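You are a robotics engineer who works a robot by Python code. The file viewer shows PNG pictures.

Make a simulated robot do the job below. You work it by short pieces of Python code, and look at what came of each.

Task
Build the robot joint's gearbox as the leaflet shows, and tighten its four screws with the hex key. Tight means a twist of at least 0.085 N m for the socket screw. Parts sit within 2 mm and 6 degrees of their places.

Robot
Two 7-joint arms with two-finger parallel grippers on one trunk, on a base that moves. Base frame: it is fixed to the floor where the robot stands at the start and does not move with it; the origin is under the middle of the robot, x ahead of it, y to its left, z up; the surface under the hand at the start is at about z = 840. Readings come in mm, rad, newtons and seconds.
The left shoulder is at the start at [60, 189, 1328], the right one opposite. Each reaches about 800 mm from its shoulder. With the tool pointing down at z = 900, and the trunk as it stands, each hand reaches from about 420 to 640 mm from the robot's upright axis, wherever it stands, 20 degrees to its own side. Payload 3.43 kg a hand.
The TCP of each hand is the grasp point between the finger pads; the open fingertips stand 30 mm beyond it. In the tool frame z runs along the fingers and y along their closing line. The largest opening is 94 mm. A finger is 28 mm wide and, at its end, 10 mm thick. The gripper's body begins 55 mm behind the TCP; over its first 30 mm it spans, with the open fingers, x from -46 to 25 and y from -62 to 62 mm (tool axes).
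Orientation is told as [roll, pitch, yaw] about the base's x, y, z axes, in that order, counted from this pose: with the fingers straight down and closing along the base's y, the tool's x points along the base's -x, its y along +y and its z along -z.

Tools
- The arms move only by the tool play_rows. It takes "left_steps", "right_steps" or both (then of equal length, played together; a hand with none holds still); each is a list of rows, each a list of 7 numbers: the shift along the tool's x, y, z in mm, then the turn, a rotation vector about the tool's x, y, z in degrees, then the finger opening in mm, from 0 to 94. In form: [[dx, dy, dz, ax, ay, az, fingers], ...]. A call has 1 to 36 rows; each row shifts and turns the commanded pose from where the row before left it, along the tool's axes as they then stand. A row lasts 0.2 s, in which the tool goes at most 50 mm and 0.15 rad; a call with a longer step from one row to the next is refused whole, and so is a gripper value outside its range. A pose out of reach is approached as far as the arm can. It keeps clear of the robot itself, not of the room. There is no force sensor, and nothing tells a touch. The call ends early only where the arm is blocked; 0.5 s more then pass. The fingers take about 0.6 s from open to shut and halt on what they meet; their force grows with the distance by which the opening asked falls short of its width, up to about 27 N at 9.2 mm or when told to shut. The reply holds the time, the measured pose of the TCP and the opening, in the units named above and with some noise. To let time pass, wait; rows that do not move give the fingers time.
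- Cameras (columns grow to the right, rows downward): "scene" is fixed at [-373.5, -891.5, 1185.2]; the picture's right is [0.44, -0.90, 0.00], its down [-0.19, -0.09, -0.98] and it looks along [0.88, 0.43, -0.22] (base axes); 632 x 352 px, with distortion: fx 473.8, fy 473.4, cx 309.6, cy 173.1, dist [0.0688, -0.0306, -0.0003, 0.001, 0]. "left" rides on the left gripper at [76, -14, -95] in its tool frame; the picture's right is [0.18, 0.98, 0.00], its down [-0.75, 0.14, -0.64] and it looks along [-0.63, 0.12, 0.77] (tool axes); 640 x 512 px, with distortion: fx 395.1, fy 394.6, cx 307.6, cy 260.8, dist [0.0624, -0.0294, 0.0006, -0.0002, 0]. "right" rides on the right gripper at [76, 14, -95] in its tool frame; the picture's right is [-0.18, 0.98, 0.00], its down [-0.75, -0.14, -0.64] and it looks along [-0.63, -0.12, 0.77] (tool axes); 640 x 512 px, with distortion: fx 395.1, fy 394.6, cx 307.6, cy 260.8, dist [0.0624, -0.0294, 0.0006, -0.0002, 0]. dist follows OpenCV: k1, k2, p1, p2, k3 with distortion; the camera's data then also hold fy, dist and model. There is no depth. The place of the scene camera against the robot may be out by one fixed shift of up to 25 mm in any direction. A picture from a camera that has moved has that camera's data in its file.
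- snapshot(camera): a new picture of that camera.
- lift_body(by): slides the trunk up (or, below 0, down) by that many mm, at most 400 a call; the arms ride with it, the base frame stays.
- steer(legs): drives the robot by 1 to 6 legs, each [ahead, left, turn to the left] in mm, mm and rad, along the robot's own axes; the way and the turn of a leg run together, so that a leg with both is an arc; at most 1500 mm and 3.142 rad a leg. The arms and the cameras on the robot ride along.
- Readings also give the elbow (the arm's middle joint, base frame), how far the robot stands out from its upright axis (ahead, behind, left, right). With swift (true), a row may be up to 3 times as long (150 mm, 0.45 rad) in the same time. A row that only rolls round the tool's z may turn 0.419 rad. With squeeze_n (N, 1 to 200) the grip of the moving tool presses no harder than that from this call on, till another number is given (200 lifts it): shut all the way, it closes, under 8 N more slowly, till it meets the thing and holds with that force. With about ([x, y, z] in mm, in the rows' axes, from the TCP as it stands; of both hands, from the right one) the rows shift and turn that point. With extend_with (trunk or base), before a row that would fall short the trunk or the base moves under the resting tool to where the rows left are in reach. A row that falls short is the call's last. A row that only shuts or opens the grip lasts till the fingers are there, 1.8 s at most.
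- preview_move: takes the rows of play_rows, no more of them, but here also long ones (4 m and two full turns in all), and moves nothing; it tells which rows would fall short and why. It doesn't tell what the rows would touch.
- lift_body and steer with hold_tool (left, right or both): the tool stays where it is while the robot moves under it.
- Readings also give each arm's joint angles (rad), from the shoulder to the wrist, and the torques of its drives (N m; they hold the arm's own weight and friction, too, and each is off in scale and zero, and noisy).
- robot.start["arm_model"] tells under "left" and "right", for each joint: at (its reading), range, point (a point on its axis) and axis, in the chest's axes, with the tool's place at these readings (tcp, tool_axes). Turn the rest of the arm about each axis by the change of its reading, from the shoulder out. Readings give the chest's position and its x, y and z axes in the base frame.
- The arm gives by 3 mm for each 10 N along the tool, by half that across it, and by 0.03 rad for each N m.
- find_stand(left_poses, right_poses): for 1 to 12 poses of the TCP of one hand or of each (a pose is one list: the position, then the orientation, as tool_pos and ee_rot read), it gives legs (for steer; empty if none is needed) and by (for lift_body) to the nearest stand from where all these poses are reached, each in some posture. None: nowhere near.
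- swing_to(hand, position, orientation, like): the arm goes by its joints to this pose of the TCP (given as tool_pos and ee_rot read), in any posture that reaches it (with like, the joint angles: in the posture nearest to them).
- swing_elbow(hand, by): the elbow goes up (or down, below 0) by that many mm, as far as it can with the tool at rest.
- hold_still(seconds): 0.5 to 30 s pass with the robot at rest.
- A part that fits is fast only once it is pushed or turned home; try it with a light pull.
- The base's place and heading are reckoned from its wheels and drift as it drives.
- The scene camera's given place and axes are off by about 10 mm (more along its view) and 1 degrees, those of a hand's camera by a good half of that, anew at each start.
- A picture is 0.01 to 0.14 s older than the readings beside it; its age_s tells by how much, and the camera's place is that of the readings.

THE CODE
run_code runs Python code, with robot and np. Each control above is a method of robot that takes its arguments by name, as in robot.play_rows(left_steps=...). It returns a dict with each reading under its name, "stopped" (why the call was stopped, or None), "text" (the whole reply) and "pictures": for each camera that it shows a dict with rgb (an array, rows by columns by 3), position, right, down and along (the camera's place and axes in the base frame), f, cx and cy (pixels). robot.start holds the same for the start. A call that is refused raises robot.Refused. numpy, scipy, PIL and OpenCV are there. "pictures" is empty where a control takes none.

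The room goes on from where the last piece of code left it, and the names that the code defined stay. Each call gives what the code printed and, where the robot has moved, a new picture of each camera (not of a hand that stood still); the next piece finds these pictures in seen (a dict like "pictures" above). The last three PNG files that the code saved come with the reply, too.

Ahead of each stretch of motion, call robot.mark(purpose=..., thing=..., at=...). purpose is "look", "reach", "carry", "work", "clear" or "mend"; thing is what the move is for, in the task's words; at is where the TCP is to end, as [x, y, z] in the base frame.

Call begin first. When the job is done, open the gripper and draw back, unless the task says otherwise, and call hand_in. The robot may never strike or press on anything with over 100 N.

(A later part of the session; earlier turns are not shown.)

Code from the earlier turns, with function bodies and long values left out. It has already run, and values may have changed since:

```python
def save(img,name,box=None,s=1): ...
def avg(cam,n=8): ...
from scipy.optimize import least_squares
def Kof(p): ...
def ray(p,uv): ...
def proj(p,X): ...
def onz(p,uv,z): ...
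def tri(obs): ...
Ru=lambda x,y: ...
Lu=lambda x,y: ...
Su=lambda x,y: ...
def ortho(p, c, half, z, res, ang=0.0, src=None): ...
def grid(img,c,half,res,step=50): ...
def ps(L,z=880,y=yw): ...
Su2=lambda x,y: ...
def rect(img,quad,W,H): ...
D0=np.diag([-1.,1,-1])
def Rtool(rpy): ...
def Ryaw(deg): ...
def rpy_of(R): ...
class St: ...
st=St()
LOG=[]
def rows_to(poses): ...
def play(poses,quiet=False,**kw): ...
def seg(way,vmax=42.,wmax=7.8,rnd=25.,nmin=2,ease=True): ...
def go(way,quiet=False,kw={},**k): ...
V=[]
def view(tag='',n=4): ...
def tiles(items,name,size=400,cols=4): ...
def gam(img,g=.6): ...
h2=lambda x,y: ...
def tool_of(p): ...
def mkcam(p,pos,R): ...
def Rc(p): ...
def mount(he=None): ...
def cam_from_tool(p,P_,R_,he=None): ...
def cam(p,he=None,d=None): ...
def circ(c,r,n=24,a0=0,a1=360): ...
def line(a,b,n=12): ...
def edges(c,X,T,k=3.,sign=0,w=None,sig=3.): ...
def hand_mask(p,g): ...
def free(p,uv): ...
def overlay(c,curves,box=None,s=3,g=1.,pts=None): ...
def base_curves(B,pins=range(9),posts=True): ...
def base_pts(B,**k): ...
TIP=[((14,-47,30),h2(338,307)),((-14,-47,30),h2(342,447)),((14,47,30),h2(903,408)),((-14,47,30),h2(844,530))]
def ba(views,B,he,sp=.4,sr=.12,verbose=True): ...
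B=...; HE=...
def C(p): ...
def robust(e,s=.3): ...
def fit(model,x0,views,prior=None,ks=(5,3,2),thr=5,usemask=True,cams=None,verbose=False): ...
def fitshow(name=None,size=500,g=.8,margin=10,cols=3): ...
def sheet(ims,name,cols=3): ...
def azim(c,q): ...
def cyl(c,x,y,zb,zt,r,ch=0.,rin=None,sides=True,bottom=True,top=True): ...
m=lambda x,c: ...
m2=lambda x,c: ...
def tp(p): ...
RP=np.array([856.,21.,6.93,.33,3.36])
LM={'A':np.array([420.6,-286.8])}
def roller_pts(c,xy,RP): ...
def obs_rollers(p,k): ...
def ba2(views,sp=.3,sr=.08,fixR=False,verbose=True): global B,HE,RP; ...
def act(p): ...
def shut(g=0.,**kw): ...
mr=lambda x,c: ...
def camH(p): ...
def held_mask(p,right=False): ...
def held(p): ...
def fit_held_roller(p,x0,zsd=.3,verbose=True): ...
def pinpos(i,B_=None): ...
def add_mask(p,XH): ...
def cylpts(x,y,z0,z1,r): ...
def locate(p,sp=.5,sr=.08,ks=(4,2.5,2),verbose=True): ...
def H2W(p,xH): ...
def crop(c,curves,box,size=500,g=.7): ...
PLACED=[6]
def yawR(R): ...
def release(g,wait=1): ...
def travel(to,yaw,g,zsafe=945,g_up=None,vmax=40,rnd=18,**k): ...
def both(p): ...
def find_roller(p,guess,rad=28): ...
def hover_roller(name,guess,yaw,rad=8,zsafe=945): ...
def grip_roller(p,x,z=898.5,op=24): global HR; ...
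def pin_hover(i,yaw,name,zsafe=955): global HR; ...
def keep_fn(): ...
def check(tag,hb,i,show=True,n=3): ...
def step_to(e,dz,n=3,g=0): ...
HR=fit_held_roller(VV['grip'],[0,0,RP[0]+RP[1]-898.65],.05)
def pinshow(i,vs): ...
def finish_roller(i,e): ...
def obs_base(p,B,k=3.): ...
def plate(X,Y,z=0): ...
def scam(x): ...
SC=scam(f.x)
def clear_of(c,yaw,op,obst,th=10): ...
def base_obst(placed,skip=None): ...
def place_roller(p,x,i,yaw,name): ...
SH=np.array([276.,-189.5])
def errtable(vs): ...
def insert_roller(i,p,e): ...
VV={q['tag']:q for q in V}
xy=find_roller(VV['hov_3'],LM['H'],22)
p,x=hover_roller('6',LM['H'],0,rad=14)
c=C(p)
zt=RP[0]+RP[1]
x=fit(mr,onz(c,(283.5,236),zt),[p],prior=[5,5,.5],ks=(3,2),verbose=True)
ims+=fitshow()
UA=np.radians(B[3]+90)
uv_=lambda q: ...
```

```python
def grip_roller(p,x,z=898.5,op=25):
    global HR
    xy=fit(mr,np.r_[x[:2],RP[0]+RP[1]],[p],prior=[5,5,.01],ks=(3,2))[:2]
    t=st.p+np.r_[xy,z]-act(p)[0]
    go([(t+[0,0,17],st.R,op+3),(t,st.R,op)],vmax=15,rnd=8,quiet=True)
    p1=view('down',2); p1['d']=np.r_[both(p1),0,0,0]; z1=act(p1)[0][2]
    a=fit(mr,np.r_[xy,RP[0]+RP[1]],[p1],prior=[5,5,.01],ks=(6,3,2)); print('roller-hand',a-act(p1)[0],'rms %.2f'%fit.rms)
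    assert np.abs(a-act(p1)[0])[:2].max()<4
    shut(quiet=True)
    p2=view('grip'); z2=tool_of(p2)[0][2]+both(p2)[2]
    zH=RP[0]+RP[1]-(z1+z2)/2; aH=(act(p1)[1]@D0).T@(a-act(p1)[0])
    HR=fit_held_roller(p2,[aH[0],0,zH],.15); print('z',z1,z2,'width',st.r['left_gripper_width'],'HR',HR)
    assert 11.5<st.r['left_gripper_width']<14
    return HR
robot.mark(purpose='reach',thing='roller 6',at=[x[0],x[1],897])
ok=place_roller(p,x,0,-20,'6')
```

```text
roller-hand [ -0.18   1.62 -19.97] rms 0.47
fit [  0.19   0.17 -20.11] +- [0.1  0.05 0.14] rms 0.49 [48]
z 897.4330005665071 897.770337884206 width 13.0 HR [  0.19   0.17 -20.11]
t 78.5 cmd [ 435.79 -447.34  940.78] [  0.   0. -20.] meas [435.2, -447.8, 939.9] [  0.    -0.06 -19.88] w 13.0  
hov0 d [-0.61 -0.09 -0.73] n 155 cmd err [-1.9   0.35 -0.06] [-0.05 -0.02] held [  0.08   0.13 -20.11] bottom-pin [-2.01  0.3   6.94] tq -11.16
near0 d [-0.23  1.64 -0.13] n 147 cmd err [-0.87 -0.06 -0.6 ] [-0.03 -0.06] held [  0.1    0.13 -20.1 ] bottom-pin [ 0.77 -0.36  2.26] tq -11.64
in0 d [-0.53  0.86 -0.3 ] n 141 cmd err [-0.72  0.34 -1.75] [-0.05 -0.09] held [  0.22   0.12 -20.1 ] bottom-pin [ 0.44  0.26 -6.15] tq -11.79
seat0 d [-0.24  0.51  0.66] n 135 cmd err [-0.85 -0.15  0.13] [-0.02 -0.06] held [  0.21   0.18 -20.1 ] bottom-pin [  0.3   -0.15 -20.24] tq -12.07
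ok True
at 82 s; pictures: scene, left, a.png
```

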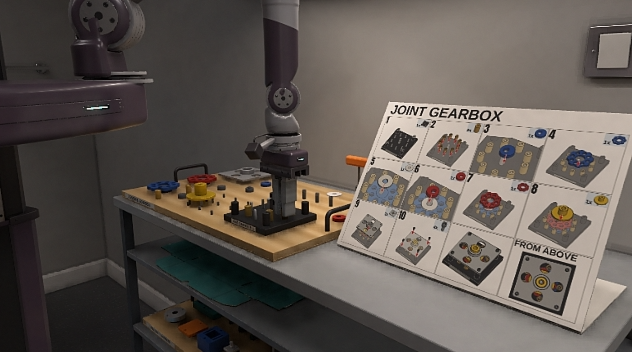

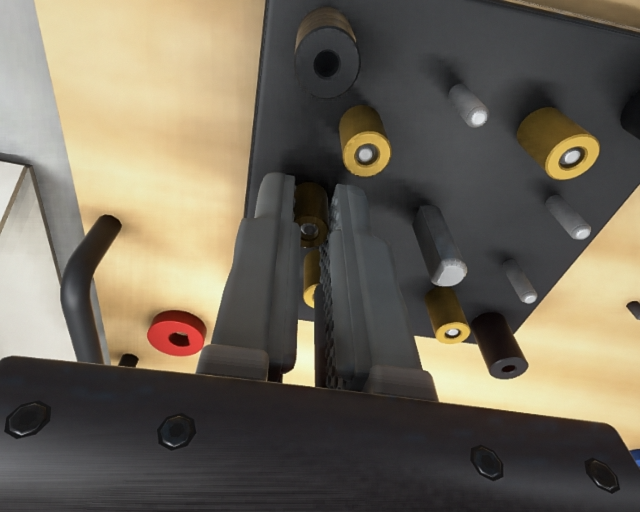

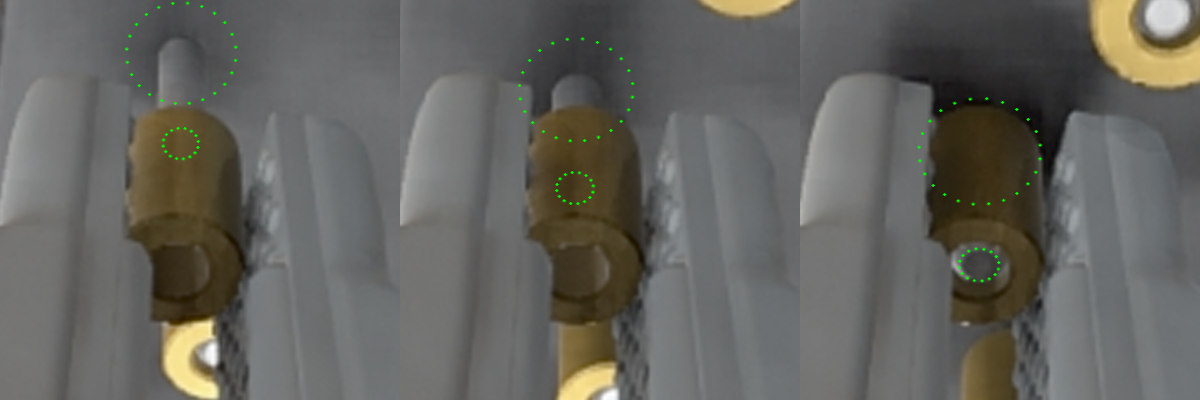

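```python
PLACED.append(0)
def insert_roller(i,p,e):
    step_to(e*.65,e[2]-2.8)
    p,h,e=check('near%d'%i,HR,i)
    if np.hypot(*e[:2])>1.6:
        step_to(e*.65,min(1,e[2]-1.5),2); p,h,e=check('near%d'%i,HR,i)
    h0=h
    step_to(e*.8,e[2]+5.)
    p,h,e=check('in%d'%i,HR,i)
    if e[2]>-2.2 or np.linalg.norm(h-h0)>.7:
        print('CONTACT'); return False,p,e
    return finish_roller(i,e)
robot.mark(purpose='clear',thing='roller 6',at=[st.p[0],st.p[1],945])
release(20)
p,x=hover_roller('7',LM['G'],-20,rad=6,zsafe=948)
fitshow('a.png'); pH7=p
```

```text
t 85.9 cmd [ 760.47 -262.19  927.  ] [  0.   0. -20.] meas [761.6, -262.8, 925.4] [ -0.23   0.17 -19.82] w 34.6  
fit [ 761.26 -259.98  877.61] +- [0.17 0.04 0.32] rms 0.39 [78]
roller - hand [ -0.05   2.3  -47.66]
at 86 s; pictures: scene, left, a.png
```

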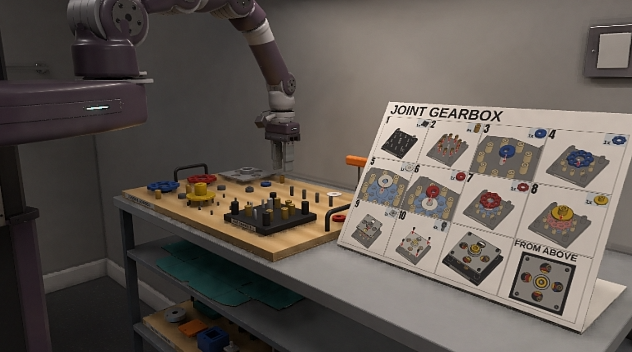

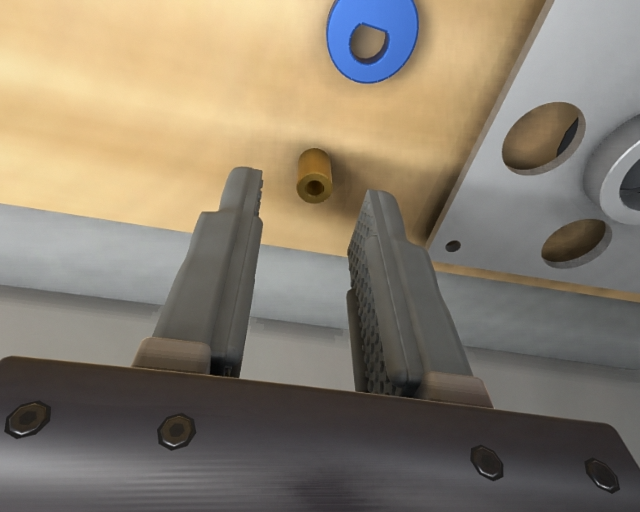

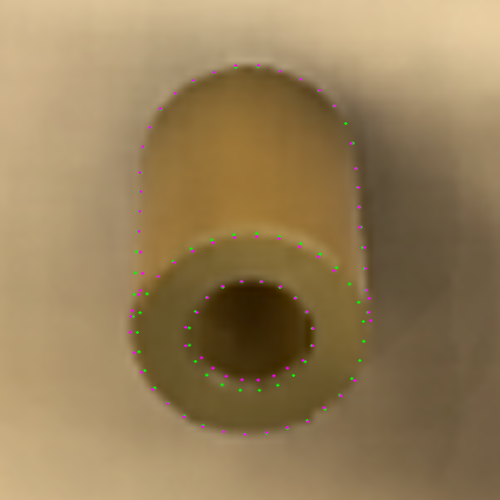

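```python
ok=place_roller(p,x,4,-40,'7')
```

```text
roller-hand [  2.17  -0.67 -20.07] rms 0.35
fit [  2.27  -0.01 -20.1 ] +- [0.11 0.05 0.14] rms 0.42 [45]
z 897.530699293872 897.460331477375 width 12.8 HR [  2.27  -0.01 -20.1 ]
t 91.7 cmd [ 479.11 -367.58  940.77] [  0.   0. -40.] meas [478.3, -368.1, 938.2] [  0.11  -0.06 -39.76] w 12.8  
hov4 d [-1.04  0.23 -0.2 ] n 101 cmd err [-2.79 -0.77 -0.97] [ 0.07 -0.18] held [  2.4   -0.06 -20.1 ] bottom-pin [-2.59 -0.93  6.03] tq -10.54
near4 d [-0.58 -0.65  0.16] n 96 cmd err [-1.73 -0.07 -3.19] [ 0.04 -0.14] held [  2.38  -0.07 -20.1 ] bottom-pin [0.1  0.38 0.58] tq -11.36
in4 d [ 0.24  0.58 -0.19] n 91 cmd err [-1.79  0.1  -1.69] [ 0.01 -0.09] held [  2.36  -0.09 -20.1 ] bottom-pin [-0.1   0.25 -3.5 ] tq -10.53
seat4 d [ 0.09 -0.15  0.3 ] n 97 cmd err [-1.71  0.11  1.06] [-0.04 -0.14] held [  2.31   0.05 -20.1 ] bottom-pin [  0.02   0.35 -19.36] tq -8.68
ok False
at 95 s; pictures: scene, left, a.png
```

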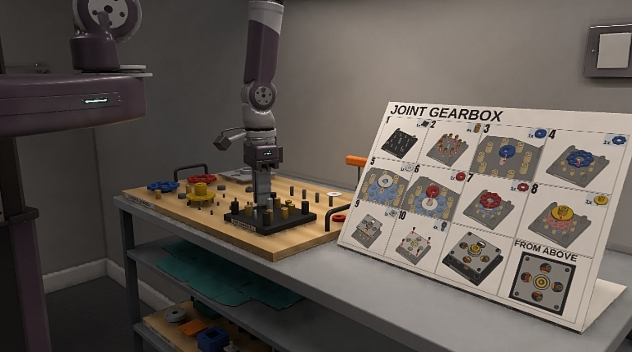

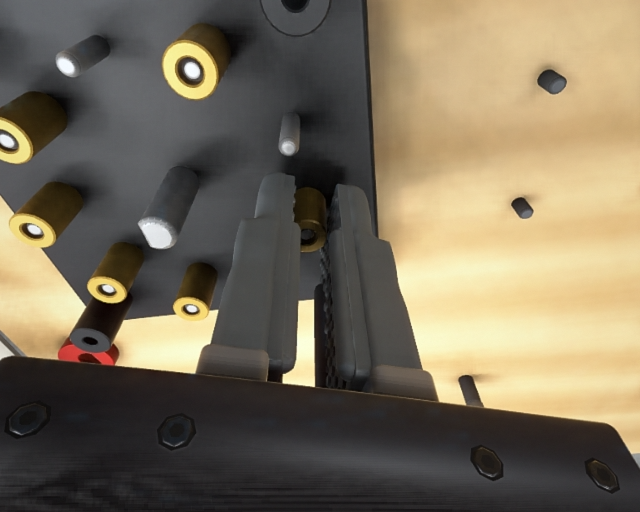

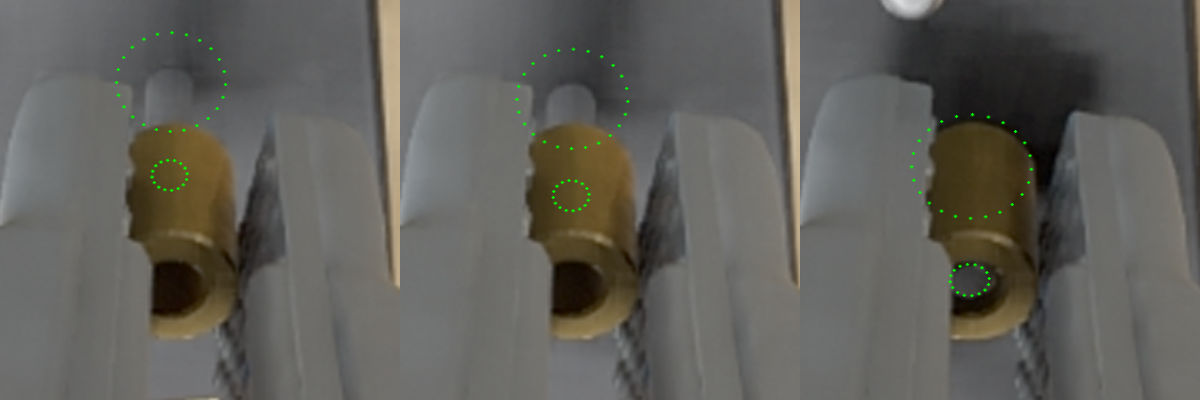

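```python
play([(st.p-[0,0,1.2],st.R,0)],quiet=True)
PLACED.append(4)
robot.mark(purpose='clear',thing='roller 7',at=[st.p[0],st.p[1],945])
release(20)
print('flange top', onz(SC,Su(454,219),900),onz(SC,Su(454,219),910))
p,x=hover_roller('8',LM['D'],0,rad=9,zsafe=958)
fitshow('a.png'); pH8=p; print(st.r['left_joint angles'])
```

```text
flange top [ 515.12 -168.91  900.  ] [ 482.87 -196.29  910.  ]
t 99.2 cmd [560.02 -87.42 927.  ] [0. 0. 0.] meas [560.4, -88.2, 926.7] [-0.06 -0.11  0.11] w 34.1  
fit [564.71 -94.23 877.91] +- [0.18 0.03 0.31] rms 0.29 [78]
roller - hand [  6.1   -6.92 -48.42]
[1.934, 0.663, 0.616, 1.84, 0.005, 0.021, -0.347]
at 99 s; pictures: scene, left, a.png
```

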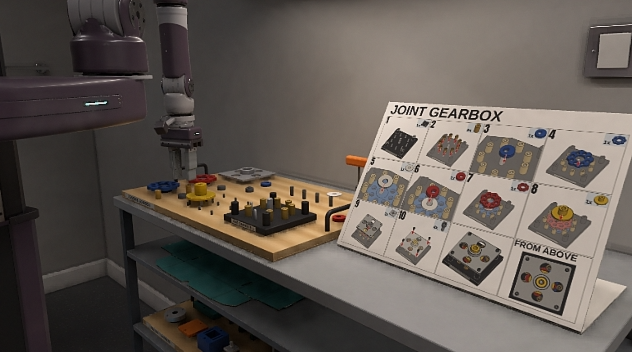

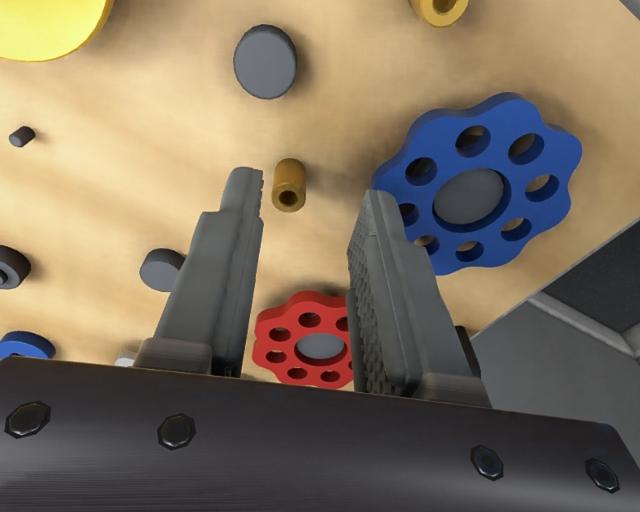

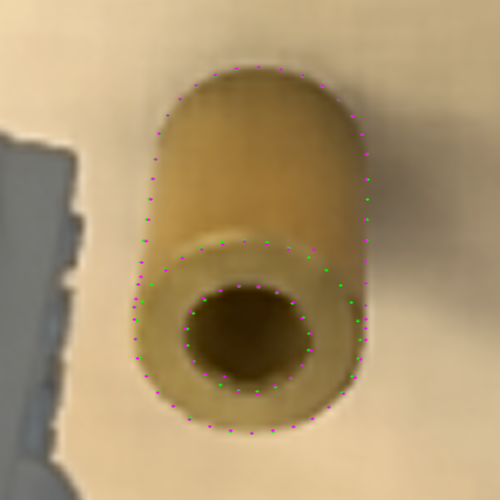

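```python
print('disc rim',onz(C(p),(374,180),874),'roller C',onz(C(p),(443,2),zt))
def place_roller(p,x,i,yaw,name,zsafe=960):
    robot.mark(purpose='reach',thing='roller '+name,at=[x[0],x[1],897])
    grip_roller(p,x,z=897)
    p,e=pin_hover(i,yaw,name,zsafe)
    assert len(p['ob'][0])>60 and np.hypot(*e[:2])<4.5 and np.abs(p['d'][:3]).max()<3
    ok,p,e=insert_roller(i,p,e); print('ok',ok)
    pinshow(i,V[-3:]); return ok
def finish_roller(i,e):
    dz=e[2]+B[5]+1.2; q0=st.p.copy()
    play([(q0-[0,0,dz*f],st.R,0) for f in (.22,.5,.75,.9,1)],quiet=True)
    p,h,e=check('seat%d'%i,HR,i)
    return e[2]<-B[5]+1.8,p,e
ok=place_roller(p,x,5,0,'8')
```

```text
disc rim [552.33 -62.36 874.  ] roller C [492.99 -61.48 877.47]
roller-hand [  0.2    0.44 -18.69] rms 0.42
fit [  0.1    0.31 -18.72] +- [0.1  0.05 0.14] rms 0.48 [47]
z 896.153788831947 896.3255694444325 width 12.9 HR [  0.1    0.31 -18.72]
t 105.1 cmd [ 451.29 -358.75  939.4 ] [0. 0. 0.] meas [449.8, -359.6, 938.4] [ 0.17 -0.17  0.17] w 12.9  
hov5 d [-0.9  -0.63  0.89] n 94 cmd err [-2.79 -1.34 -1.31] [ 0.09 -0.27] held [  0.22   0.3  -18.72] bottom-pin [-2.48 -1.28  5.69] tq -10.04
near5 d [-1.5   0.46  1.12] n 81 cmd err [-1.48 -1.19 -0.84] [ 0.18 -0.2 ] held [  0.19   0.26 -18.72] bottom-pin [ 0.36 -0.28  3.27] tq -10.03
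in5 d [-1.75  0.53  0.35] n 70 cmd err [-1.34 -1.27 -1.6 ] [ 0.17 -0.35] held [  0.13   0.34 -18.72] bottom-pin [ 0.25 -0.06 -5.76] tq -10.43
seat5 d [-1.43  0.28  1.29] n 69 cmd err [-0.56 -0.58 -0.01] [ 0.11 -0.31] held [  0.13   0.47 -18.72] bottom-pin [  1.01   0.72 -21.13] tq -7.87
ok True
at 108 s; pictures: scene, left, a.png
```

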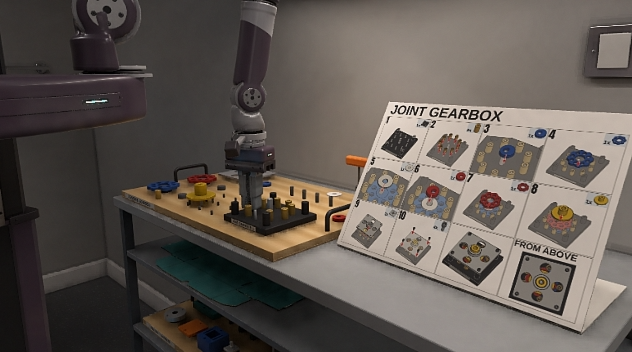

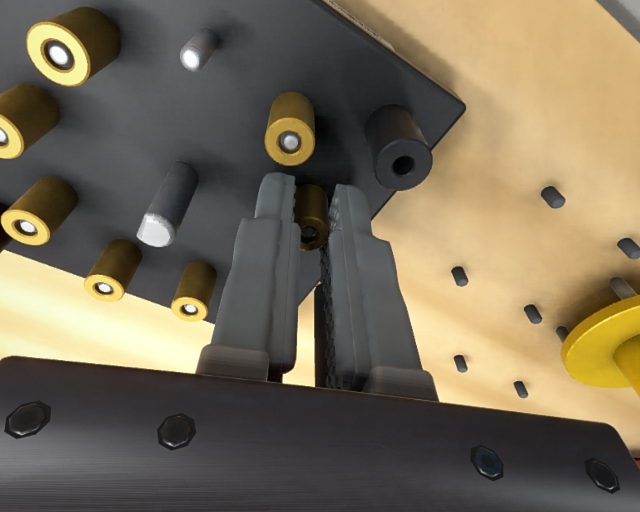

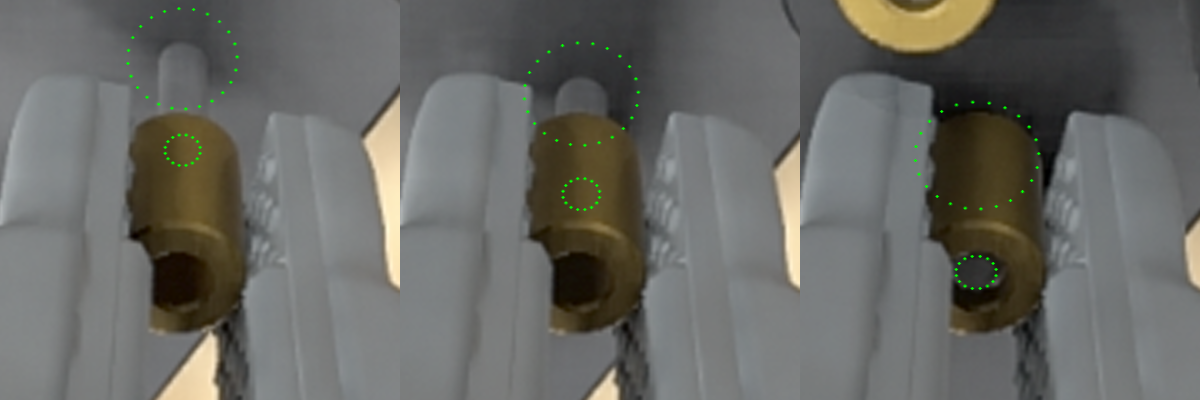

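```python
PLACED.append(5)
VV={q['tag']:q for q in V}
res_=[]
for t,ids in (('hov3',(1,6)),('seat2',(1,8,6)),('hov0',(8,6)),('hov4',(6,1,0)),('hov5',(6,8,0))):
    for i in ids:
        x=fit(lambda x,c:[circ((x[0],x[1],x[2]),x[3],32),circ((x[0],x[1],x[2]),x[4],20)],np.r_[pinpos(i),6.7,3.6],[VV[t]],prior=[.15,.15,2,.5,.5],ks=(2,1.5))
        res_.append(x-np.r_[pinpos(i),0,0])
print(np.array(res_).mean(0),np.array(res_).std(0))
RT=np.array(res_).mean(0)[2:]
_base_curves=base_curves
def base_curves(B,**k):
    o=_base_curves(B,**k)
    for i in range(9):
        q=pinpos(i,B)+[0,0,RT[0]]; o.append(('rol%d'%i,*circ(q,RT[1],20))); o.append(('rol%d'%i,*circ(q,RT[2],10)))
    return o
def keep_fn():
    pl=list(PLACED)
    def keep(X,kind):
        ok=np.ones(len(X),bool)
        for i in range(9):
            if i in pl: ok&=~((kind=='pin')&(np.linalg.norm(X-pinpos(i),axis=1)<4))
            else: ok&=kind!='rol%d'%i
        return ok
    return keep
for q in V:
    old=q.get('keep',lambda X,k:np.ones(len(X),bool))
    q['keep']=(lambda o:(lambda X,k:o(X,k)&~np.char.startswith(k,'rol')))(old)
robot.mark(purpose='clear',thing='roller 8',at=[st.p[0],st.p[1],950])
release(20)
p,x=hover_roller('9',np.array([493,-61.]),-45,rad=8,zsafe=958)
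fitshow('a.png'); pH9=p; print(st.r['left_joint angles'])
```

```text
[-0.03 -0.05  0.64  6.84  3.39] [0.12 0.15 0.55 0.14 0.12]
t 111.5 cmd [493. -61. 927.] [  0.   0. -45.] meas [493.6, -59.4, 925.6] [  0.06  -0.06 -44.98] w 35.0  
fit [490.29 -59.99 878.58] +- [0.14 0.1  0.32] rms 0.28 [82]
roller - hand [ -2.24  -0.85 -46.92]
[2.122, 0.585, 0.747, 1.925, 0.0, -0.117, -1.319]
at 111 s; pictures: scene, left, a.png
```

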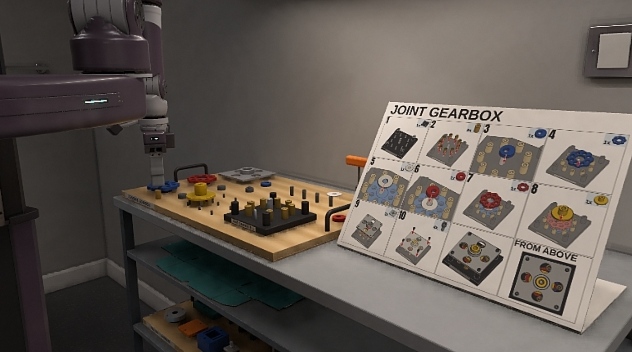

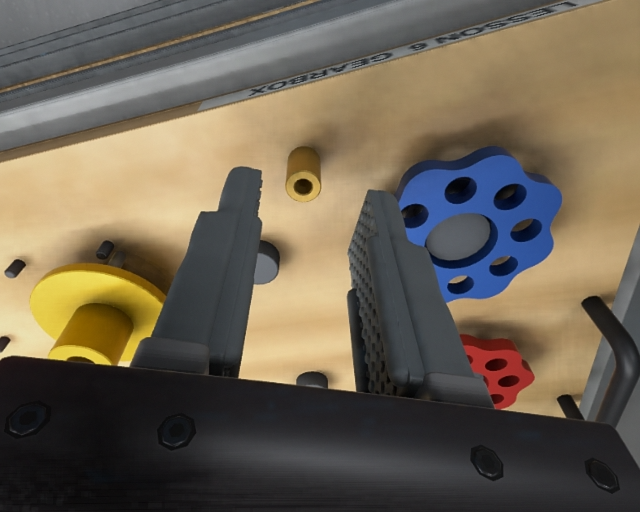

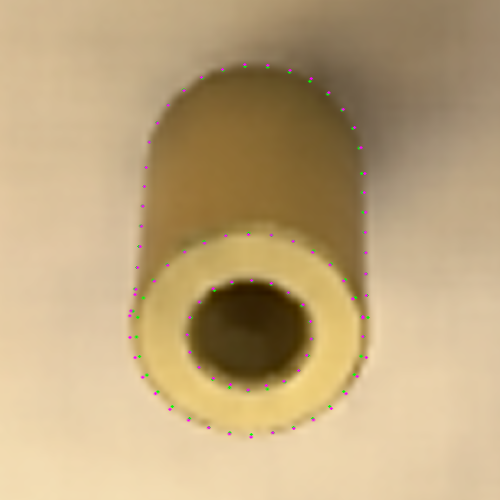

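```python
ok=place_roller(p,x,7,-100,'9')
```

```text
roller-hand [  1.21   0.64 -19.  ] rms 0.44
fit [ -0.28   0.17 -19.25] +- [0.11 0.05 0.15] rms 0.44 [45]
z 896.4634145027533 896.9427456324883 width 12.7 HR [ -0.28   0.17 -19.25]
t 118.1 cmd [ 406.22 -396.65  939.93] [   0.    0. -100.] meas [408.6, -397.0, 938.2] [  0.23   0.23 -99.87] w 12.7  
hov7 d [-0.19  0.62 -0.32] n 252 cmd err [ 1.62  0.63 -1.12] [0.25 0.31] held [ -0.27   0.01 -19.25] bottom-pin [1.66 0.83 5.89] tq -10.0
near7 d [0.58 0.08 0.21] n 256 cmd err [ 0.55  0.15 -1.82] [0.32 0.22] held [ -0.26   0.02 -19.25] bottom-pin [-0.44 -0.27  2.1 ] tq -10.09
in7 d [-0.36  0.35 -0.09] n 261 cmd err [ 0.25 -0.07 -1.44] [0.39 0.26] held [ -0.28   0.01 -19.25] bottom-pin [-0.34 -0.23 -4.62] tq -9.2
seat7 d [0.69 0.08 0.07] n 257 cmd err [ 0.46 -0.14  0.51] [0.43 0.14] held [ -0.26   0.02 -19.25] bottom-pin [ -0.1   -0.41 -20.78] tq -7.28
ok True
at 121 s; pictures: scene, left, a.png
```

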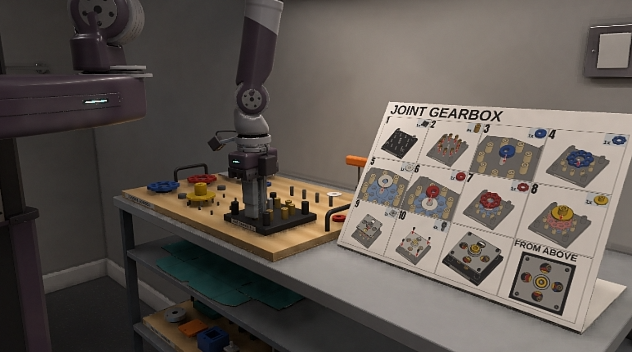

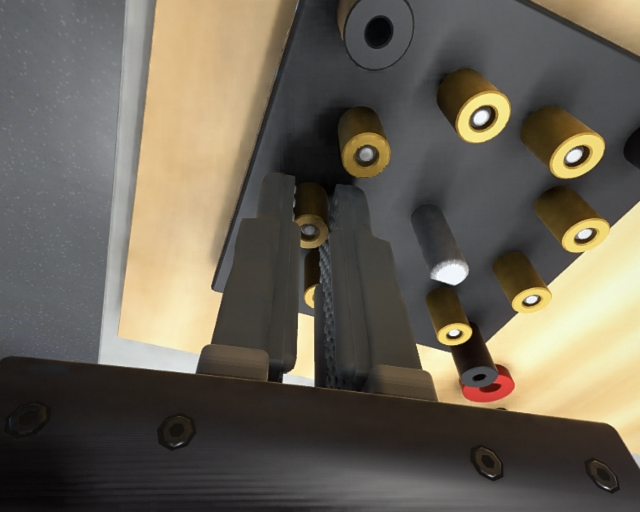

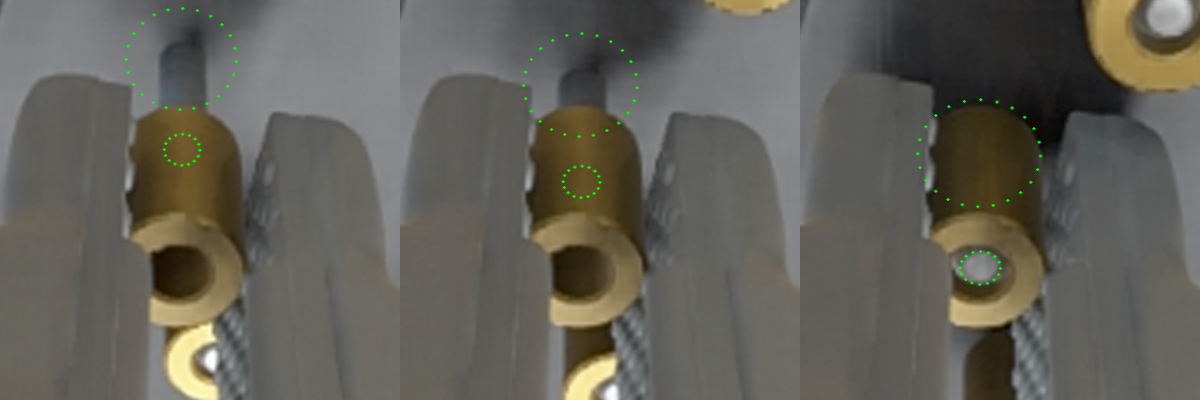

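```python
PLACED.append(7)
VV={q['tag']:q for q in V}
def ba3(views,sp=.6,sr=.07):
    global B,HE,RT
    g=21
    def bp(x):
        global RT
        RT=x[18:21]; return base_pts(x[:12])[0]
    def vres(x,i,X):
        p=views[i]; d=x[g+6*i:g+6*i+6]; c=cam(p,x[12:18],d); idx,q,n=p['ob']
        return np.r_[robust(((proj(c,X[idx])-q)*n).sum(1))/.7,(d[:3]-p['both'])/sp,d[3:]/sr]
    def gres(x):
        c=cam_from_tool(views[0],np.zeros(3),np.eye(3),x[12:18])
        return np.concatenate([(proj(c,np.array(a,float))-b)/1.5 for a,b in TIP]+[x[12:15]/6,x[15:18]/.7])
    def res(x):
        X=bp(x); return np.concatenate([vres(x,i,X) for i in range(len(views))]+[gres(x)])
    def jac(x):
        X=bp(x); parts=[vres(x,i,X) for i in range(len(views))]; r0=np.concatenate(parts+[gres(x)]); off=np.r_[0,np.cumsum([len(a) for a in parts])]
        J=np.zeros((len(r0),len(x)))
        for j in range(len(x)):
            y=x.copy(); y[j]+=1e-4
            if j<g: J[:,j]=(res(y)-r0)/1e-4
            else: i=(j-g)//6; J[off[i]:off[i+1],j]=(vres(y,i,X)-parts[i])/1e-4
        return J
    for p in views: p['both']=both(p)
    x0=np.r_[B,HE,RT,np.concatenate([p['d'] for p in views])]
    f=least_squares(res,x0,jac,method='lm',max_nfev=10,ftol=1e-5); x=f.x
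    B,HE,RT=x[:12].copy(),x[12:18].copy(),x[18:21].copy()
    for i,p in enumerate(views): p['d']=x[g+6*i:g+6*i+6].copy()
    sd=np.sqrt(np.diag(np.linalg.pinv(f.jac.T@f.jac)))
    print('B',B,'+-',sd[:5],'\nHE',HE,'+-',sd[12:18],'\nRT',RT,'cost',f.cost,len(f.fun))
    print('d sd',np.std([p['d']-np.r_[p['both'],0,0,0] for p in views],0))
CAL=[V[1],V[2]]+[VV[t] for t in 'p6_hover p6_in2 hov1 in1 hov8 in8 hov3 in3 hov2 in2 seat2 hov0 in0 hov4 in4 hov5 in5 hov7 in7 seat7'.split()]
PL_AT={'p6':[],'1':[6],'8':[6,1],'3':[6,1,8],'2':[6,1,8,3],'0':[6,1,8,3,2],'4':[6,1,8,3,2,0],'5':[6,1,8,3,2,0,4],'7':[6,1,8,3,2,0,4,5]}
sv=list(PLACED)
for q in CAL:
    PLACED[:]=[] if (q is V[1] or q is V[2] or q['tag'].startswith('p6')) else PL_AT[q['tag'][-1]]; q['keep']=keep_fn()
PLACED[:]=sv
for k in (2.5,2):
    for q in CAL: obs_base(q,B,k)
    ba3(CAL)
print([ (q['tag'],np.round(np.array(q['r']['left_tool_pos'])-act(q)[0],1).tolist()) for q in CAL])
```

```text
B [ 451.87 -403.78  870.66 -109.93   45.9    21.9    51.88   27.12   69.57    7.81    2.09    2.95] +- [0.16 0.16 0.52 0.15 0.11] 
HE [ 0.56 -0.03  7.57  0.27 -0.32 -0.3 ] +- [0.25 0.27 0.51 0.02 0.03 0.15] 
RT [0.63 6.87 3.37] cost 993.1566247988258 4735
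d sd [0.4  0.41 0.49 0.04 0.05 0.04]
B [ 451.86 -403.79  870.66 -109.94   45.89   21.91   51.88   27.11   69.57    7.82    2.09    2.94] +- [0.16 0.16 0.52 0.15 0.11] 
HE [ 0.52 -0.01  7.56  0.27 -0.31 -0.3 ] +- [0.25 0.27 0.51 0.02 0.03 0.15] 
RT [0.6  6.88 3.37] cost 896.5775398660438 4727
d sd [0.41 0.41 0.48 0.04 0.05 0.04]
[('in1', [1.3, -1.4, 1.2]), ('in2', [0.9, -1.0, 1.0]), ('p6_hover', [1.2, -0.8, -0.0]), ('p6_in2', [1.4, -0.3, 0.3]), ('hov1', [-0.4, -0.1, -0.5]), ('in1', [1.4, 0.4, 0.0]), ('hov8', [1.2, -0.5, -1.7]), ('in8', [0.3, -0.3, -0.2]), ('hov3', [0.9, -0.1, 0.3]), ('in3', [1.3, -0.8, -1.6]), ('hov2', [1.4, -0.6, -1.2]), ('in2', [-0.2, -0.1, 0.3]), ('seat2', [0.6, -0.3, 1.0]), ('hov0', [0.8, -0.7, -0.9]), ('in0', [1.7, -2.4, -0.8]), ('hov4', [1.2, 0.1, -1.2]), ('in4', [1.6, -0.1, 0.9]), ('hov5', [0.3, -0.1, 0.8]), ('in5', [1.3, -0.4, -1.0]), ('hov7', [0.8, -1.1, -0.6]), ('in7', [1.3, -0.8, 0.8]), ('seat7', [0.5, -1.4, -0.0])]
at 121 s; pictures: none, as the robot has not moved
```

```python
for q in V: q.pop('mask',None) if q['tag'].startswith('hov_') else None
f=least_squares(lambda x:np.concatenate([proj(cam_from_tool(V[2],np.zeros(3),np.eye(3)),np.array(a,float)+x)-b for a,b in TIP]),np.zeros(3)); print('finger offset in my tool frame',f.x,f.fun)
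m=lambda x,c:cyl(c,x[0],x[1],x[2],x[3],x[4],x[5],x[6])
fit(m,[420.6,-287.2,856.2,877.4,6.87,.2,3.5],V[1:3],verbose=True)
q=VV['hov_3']; q['keep']=lambda X,k:~np.char.startswith(k,'rol'); locate(q,sp=.7)
fit(m,[537.5,-483.7,856.2,877.4,6.87,.2,3.5],[V[1],V[2],q],verbose=True)
def medge(x,c): return [line(plate(-60,-B[8],x[0]-B[2]),plate(60,-B[8],x[0]-B[2]),30)]
fit(medge,[857],V[1:3],verbose=True)
def dshape(cx,cy,z,r,fl,ang,n=24,nf=10,inset=.6):
    h=np.degrees(np.arccos(min(fl/r,.999))); a=np.radians(ang); nx=np.array([np.cos(a),np.sin(a),0]); t=np.array([-nx[1],nx[0],0]); w=np.sqrt(max(r*r-fl*fl,.5))-inset
    c=np.array([cx,cy,z]); return [circ(c,r,n,ang+h+8,ang+360-h-8),line(c+fl*nx-w*t,c+fl*nx+w*t,nf)]
ms=lambda x,c:dshape(*x)
vs=[VV[t] for t in ('hov1','in1','hov4','in4','hov5','in5')]
xs=fit(ms,[B[0],B[1],904.5,4.1,2.4,B[3]],vs,ks=(3,2,1.5),verbose=True); fitshow('a.png',400,g=1)
```

```text
finger offset in my tool frame [ 0.85  0.16 -0.95] [-0.29 -0.58  0.59  2.03  0.55 -0.81 -0.92 -0.55]
fit [ 421.23 -286.01  855.84  876.94    6.93    0.32    3.37] +- [0.14 0.12 0.32 0.28 0.03 0.04 0.03] rms 0.31 [82, 82]
locate hov_3 [0.24 1.1  1.53 0.03 0.05 0.02] +- [0.08 0.07 0.2 ] n 68 rms 0.56
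fit [ 537.82 -483.78  856.36  877.44    6.83   -0.07    3.43] +- [0.09 0.04 0.15 0.14 0.03 0.05 0.05] rms 0.29 [68, 32, 81]
fit [859.24] +- [0.12] rms 0.50 [29, 30]
fit [ 451.62 -403.43  906.13    4.68    2.82 -107.  ] +- [0.04 0.04 0.07 0.02 0.04 0.57] rms 0.42 [34, 32, 34, 34, 33, 34]
at 121 s; pictures: a.png
```

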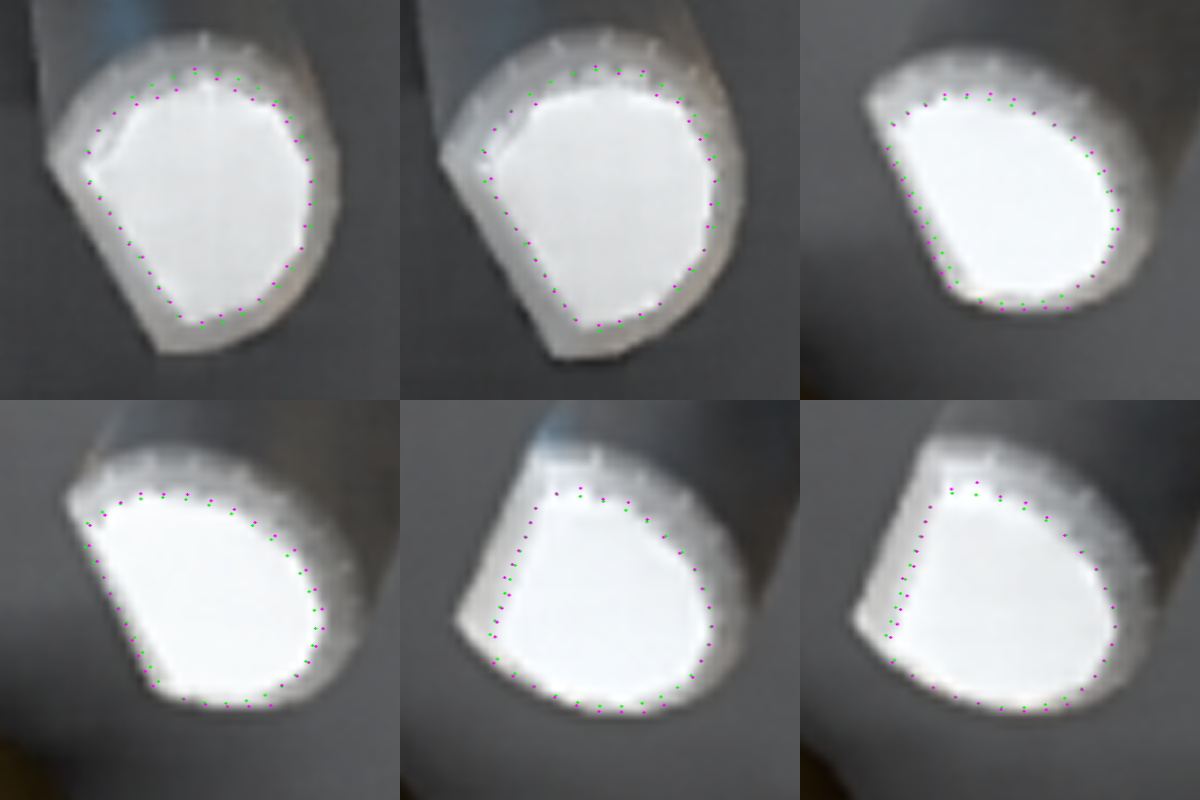

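```python
RP[0]=856.2; RP[1]=21.15
vs=[VV[t] for t in ('hov1','in1','hov4','hov5','hov3','hov2','seat2','hov0','hov7')]
xs2=fit(ms,[B[0],B[1],905,5.7,3.8,-109],vs,ks=(1.5,1.2),verbose=True); fitshow('a.png',300,g=1,cols=5,margin=6)
for q in V:
    if q['tag'].startswith('hov_') and q['tag']!='hov_3': q['d']=np.r_[both(q),0,0,0]
def mcam(x,c,sgn):
    # x: centre of hole(x,y), top z, direction of flat, outer r, ecc, hole r, flat distance, thickness
    a=np.radians(x[3]); o=(x[0]+sgn*x[5]*np.cos(a),x[1]+sgn*x[5]*np.sin(a))
    return cyl(c,o[0],o[1],x[2]-x[8],x[2],x[4],sides=False)+dshape(x[0],x[1],x[2],x[6],x[7],x[3])
c=C(VV['hov_7']); hb_=onz(c,(368,44),864); ob_=onz(c,(372,36),864); print(hb_)
xb=fit(lambda x,c:mcam(x,c,1),[hb_[0],hb_[1],864.2,170,15,2.8,6,4,8],[VV['hov_7']],prior=[5,5,.3,30,3,2,2,2,.5],ks=(8,5,3,2),verbose=True); ims=fitshow()
c=C(VV['hov_3']); hr_=onz(c,(185,169),864)
xr=fit(lambda x,c:mcam(x,c,-1),[hr_[0],hr_[1],864.2,95,15,2.8,6,4,8],[VV['hov_3'],V[1]],prior=[5,5,3,30,3,2,2,2,3],ks=(8,5,3,2),verbose=True); ims+=fitshow()
sheet(ims,'b.png')
```

```text
fit [ 451.88 -403.74  904.28    5.9     3.89 -110.12] +- [0.02 0.02 0.03 0.01 0.03 0.45] rms 0.30 [34, 34, 34, 34, 34, 34, 30, 30, 27]
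[ 717.91 -235.17  864.  ]
fit [ 717.33 -234.96  864.2   154.74   14.65    2.03    6.6     4.73    8.1 ] +- [0.08 0.05 0.3  0.7  0.05 0.08 0.03 0.06 0.48] rms 0.21 [59]
fit [ 518.13 -530.14  863.89   84.42   14.82    2.64    6.43    4.42    7.87] +- [0.09 0.11 0.17 1.09 0.04 0.09 0.06 0.1  0.15] rms 0.25 [67, 79]
at 121 s; pictures: a.png, b.png
```

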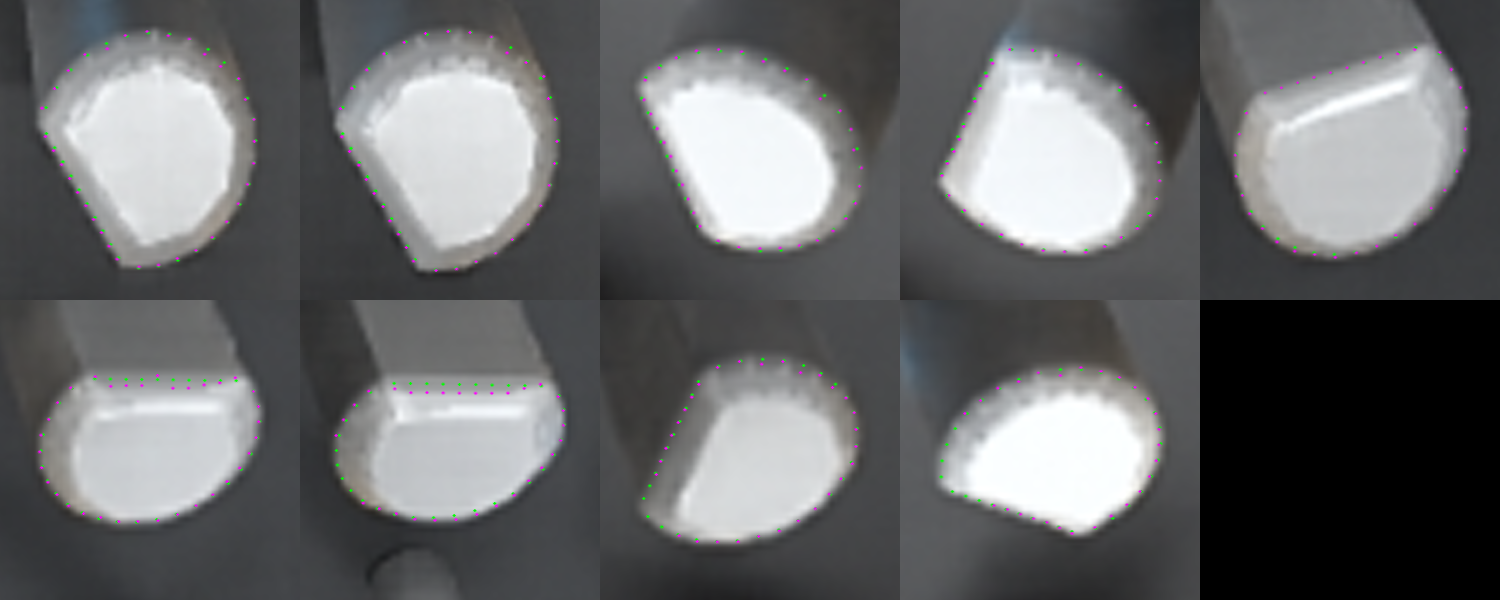

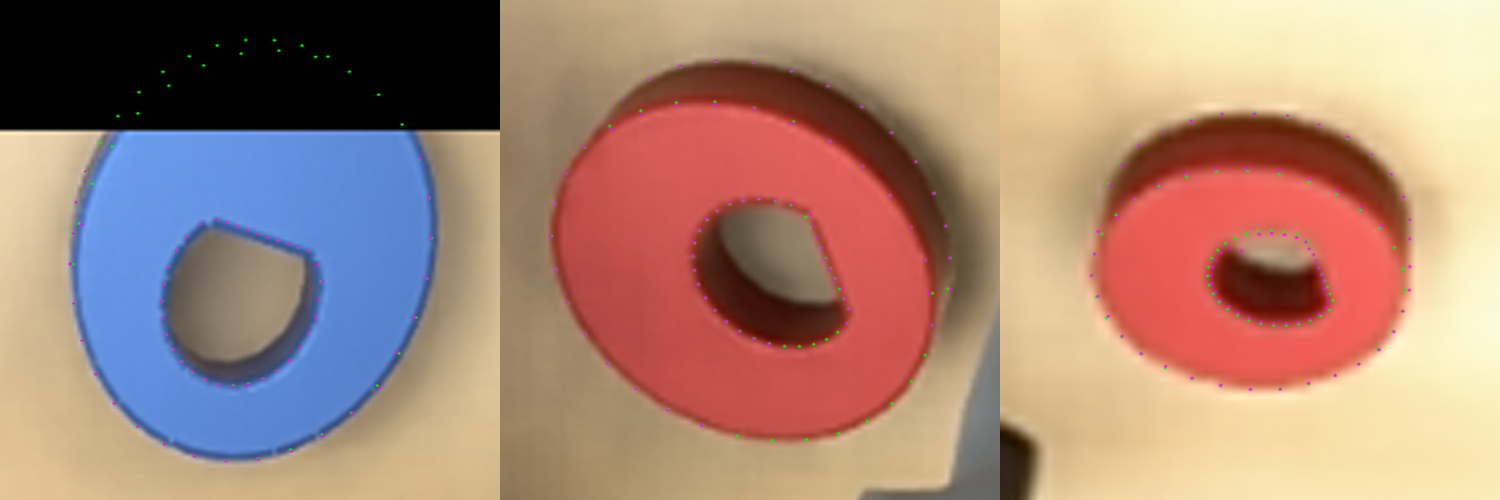

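```python
TIPZ=29.1
CAMP=dict(r=14.85,e=2.5,rh=6.45,fl=4.45,t=7.9)
def cam_model(sgn):
    # x: hole centre x,y, top z, flat direction
    return lambda x,c:mcam([x[0],x[1],x[2],x[3],CAMP['r'],CAMP['e'],CAMP['rh'],CAMP['fl'],CAMP['t']],c,sgn)
def cam_centre(x,sgn): a=np.radians(x[3]); return np.array([x[0]+sgn*2.5*np.cos(a),x[1]+sgn*2.5*np.sin(a)])
xb=fit(cam_model(1),[xb[0],xb[1],864.1,xb[3]],[VV['hov_7']],prior=[5,5,.1,10],verbose=True)
cc=cam_centre(xb,1)
robot.mark(purpose='clear',thing='roller 9',at=[st.p[0],st.p[1],950])
release(20)
robot.mark(purpose='reach',thing='blue eccentric',at=[cc[0],cc[1],887])
travel(np.r_[cc,912],-65,48,950)
p=view('hov_bcam'); p['d']=np.r_[both(p),0,0,0]
xb=fit(cam_model(1),xb,[p],prior=[5,5,.3,10],ks=(7,4,2.5,2),verbose=True); ims=fitshow()
fit(lambda x,c:mcam(x,c,1),np.r_[xb,14.85,2.5,6.45,4.45,7.9],[p],prior=[5,5,.01,10,1,1,1,1,1],ks=(2,2),verbose=True); ims+=fitshow(); sheet(ims,'a.png'); print(act(p)[0])
```

```text
fit [ 717.47 -235.05  864.16  150.71] +- [0.04 0.04 0.1  0.94] rms 0.37 [59]
t 125.4 cmd [ 715.28 -233.83  912.  ] [  0.   0. -65.] meas [717.2, -233.9, 908.8] [  0.06  -0.11 -64.8 ] w 47.8  
fit [ 717.28 -235.84  863.6   155.99] +- [0.07 0.1  0.19 1.02] rms 0.31 [80]
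fit [ 717.17 -235.79  863.6   156.55   14.8     2.29    6.38    4.33    8.29] +- [0.07 0.05 0.01 1.05 0.03 0.09 0.04 0.1  0.19] rms 0.25 [80]
[ 715.73 -233.45  908.25]
at 125 s; pictures: scene, left, a.png
```

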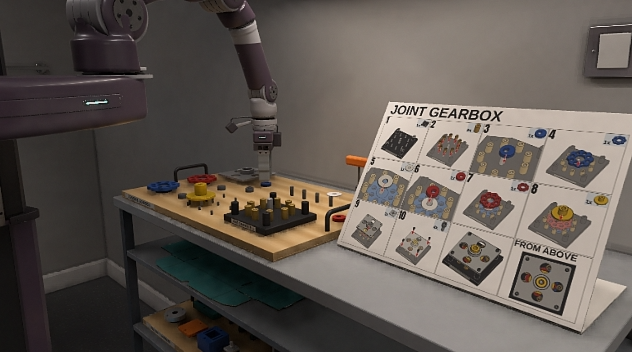

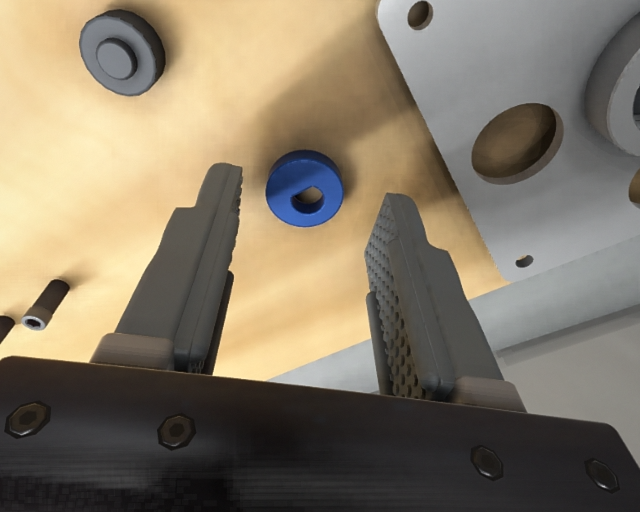

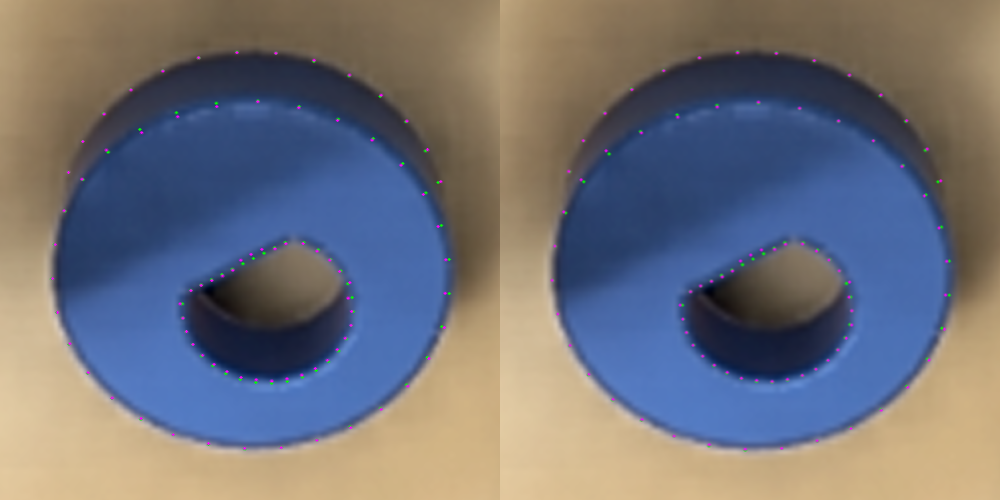

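```python
xb=fit(cam_model(1),np.r_[xb[:2],864.1,xb[3]],[p],prior=[5,5,.1,10],ks=(2.5,2))
cc=cam_centre(xb,1); t=st.p+np.r_[cc-act(p)[0][:2],0]; t[2]=888.6
go([(t,st.R,42)],vmax=12)
p1=view('down_bcam'); p1['d']=np.r_[both(p1),0,0,0]
x1=fit(cam_model(1),np.r_[xb[:2],864.1,xb[3]],[p1],prior=[5,5,3,10],ks=(7,4,2.5,2),verbose=True); fitshow('a.png')
print(act(p1)[0],'cam-hand',np.r_[cam_centre(x1,1),x1[2]]-act(p1)[0], st.r['left_joint torques'],LOG[-2]['r']['left_joint torques'])
```

```text
t 126.6 cmd [ 714.44 -235.01  888.6 ] [  0.   0. -65.] meas [715.4, -236.7, 887.1] [  0.    0.  -64.8] w 42.3  
fit [ 718.15 -235.58  862.43  155.14] +- [0.08 0.11 0.2  1.02] rms 0.34 [79]
[ 713.77 -235.23  887.15] cam-hand [  2.12   0.7  -24.72] [0.06, -13.39, -7.31, -3.07, 0.04, 0.0, 0.18] [0.32, -15.18, -7.98, -3.11, -0.1, 0.07, 0.2]
at 127 s; pictures: scene, left, a.png
```

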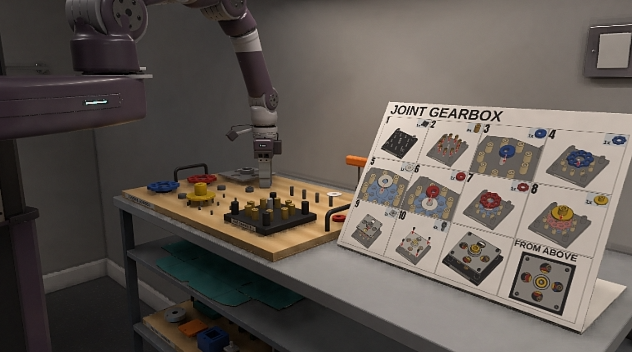

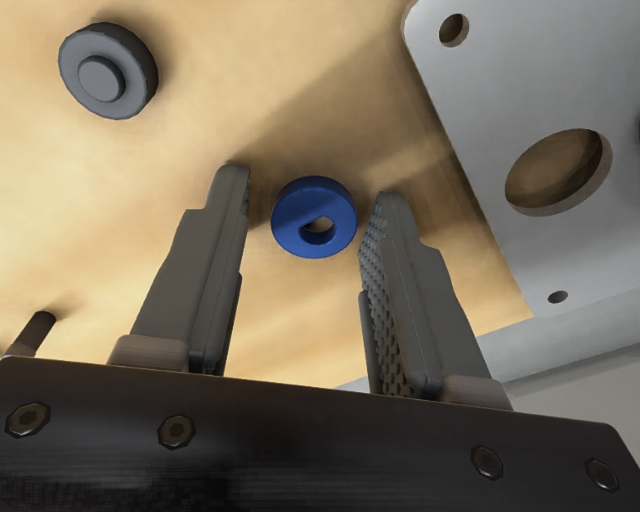

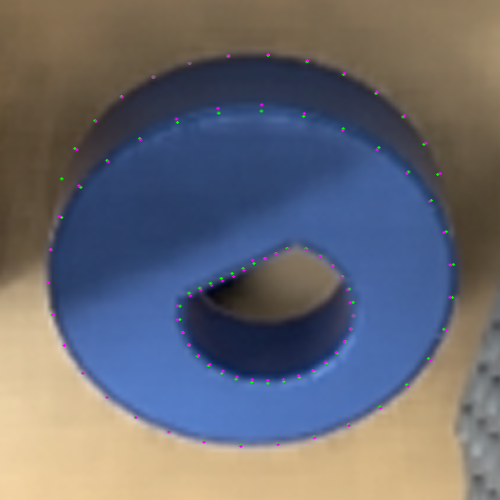

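```python
play([(st.p+[1.4,.5,-1.0],st.R,36),(st.p+[1.4,.5,-1.0],st.R,36)],quiet=True)
shut()
p2=view('grip_bcam'); p2['d']=np.r_[both(p2),0,0,0]; print(act(p2)[0])
def W2H(p,x):
    P_,R_=act(p); q=(R_@D0).T@(np.array(x[:3])-P_); return np.r_[q,x[3]-yawR(R_)]
def fit_held(model,p,x0,prior,ks=(4,2.5,2),verbose=True,thr=4):
    return fit(model,x0,[held(p)],prior=prior,cams=[camH(p)],ks=ks,thr=thr,verbose=verbose)
x0=W2H(p2,np.r_[xb[:2],864.1,155.5]); print(x0)
HC=fit_held(cam_model(1),p2,x0,[4,4,3,8],ks=(7,4,2.5,2)); fitshow('a.png')
HC=fit_held(cam_model(1),p2,np.r_[HC[:2],x0[2],HC[3]],[4,4,.2,8],ks=(4,2.5,2)); print(cam_centre(HC,1))
```

```text
t 127.8 cmd [ 715.84 -234.51  887.6 ] [  0.   0. -65.] meas [716.3, -235.3, 887.5] [  0.    0.  -64.8] w 28.8  
[ 715.1  -235.08  887.45]
[  1.36   1.64 -23.35 220.31]
fit [  1.9    1.88 -24.86 221.28] +- [0.15 0.05 0.23 0.99] rms 0.35 [72]
fit [  1.28   1.76 -23.9  221.61] +- [0.1  0.04 0.15 0.98] rms 0.39 [72]
[-0.59  0.1 ]
at 128 s; pictures: scene, left, a.png
```

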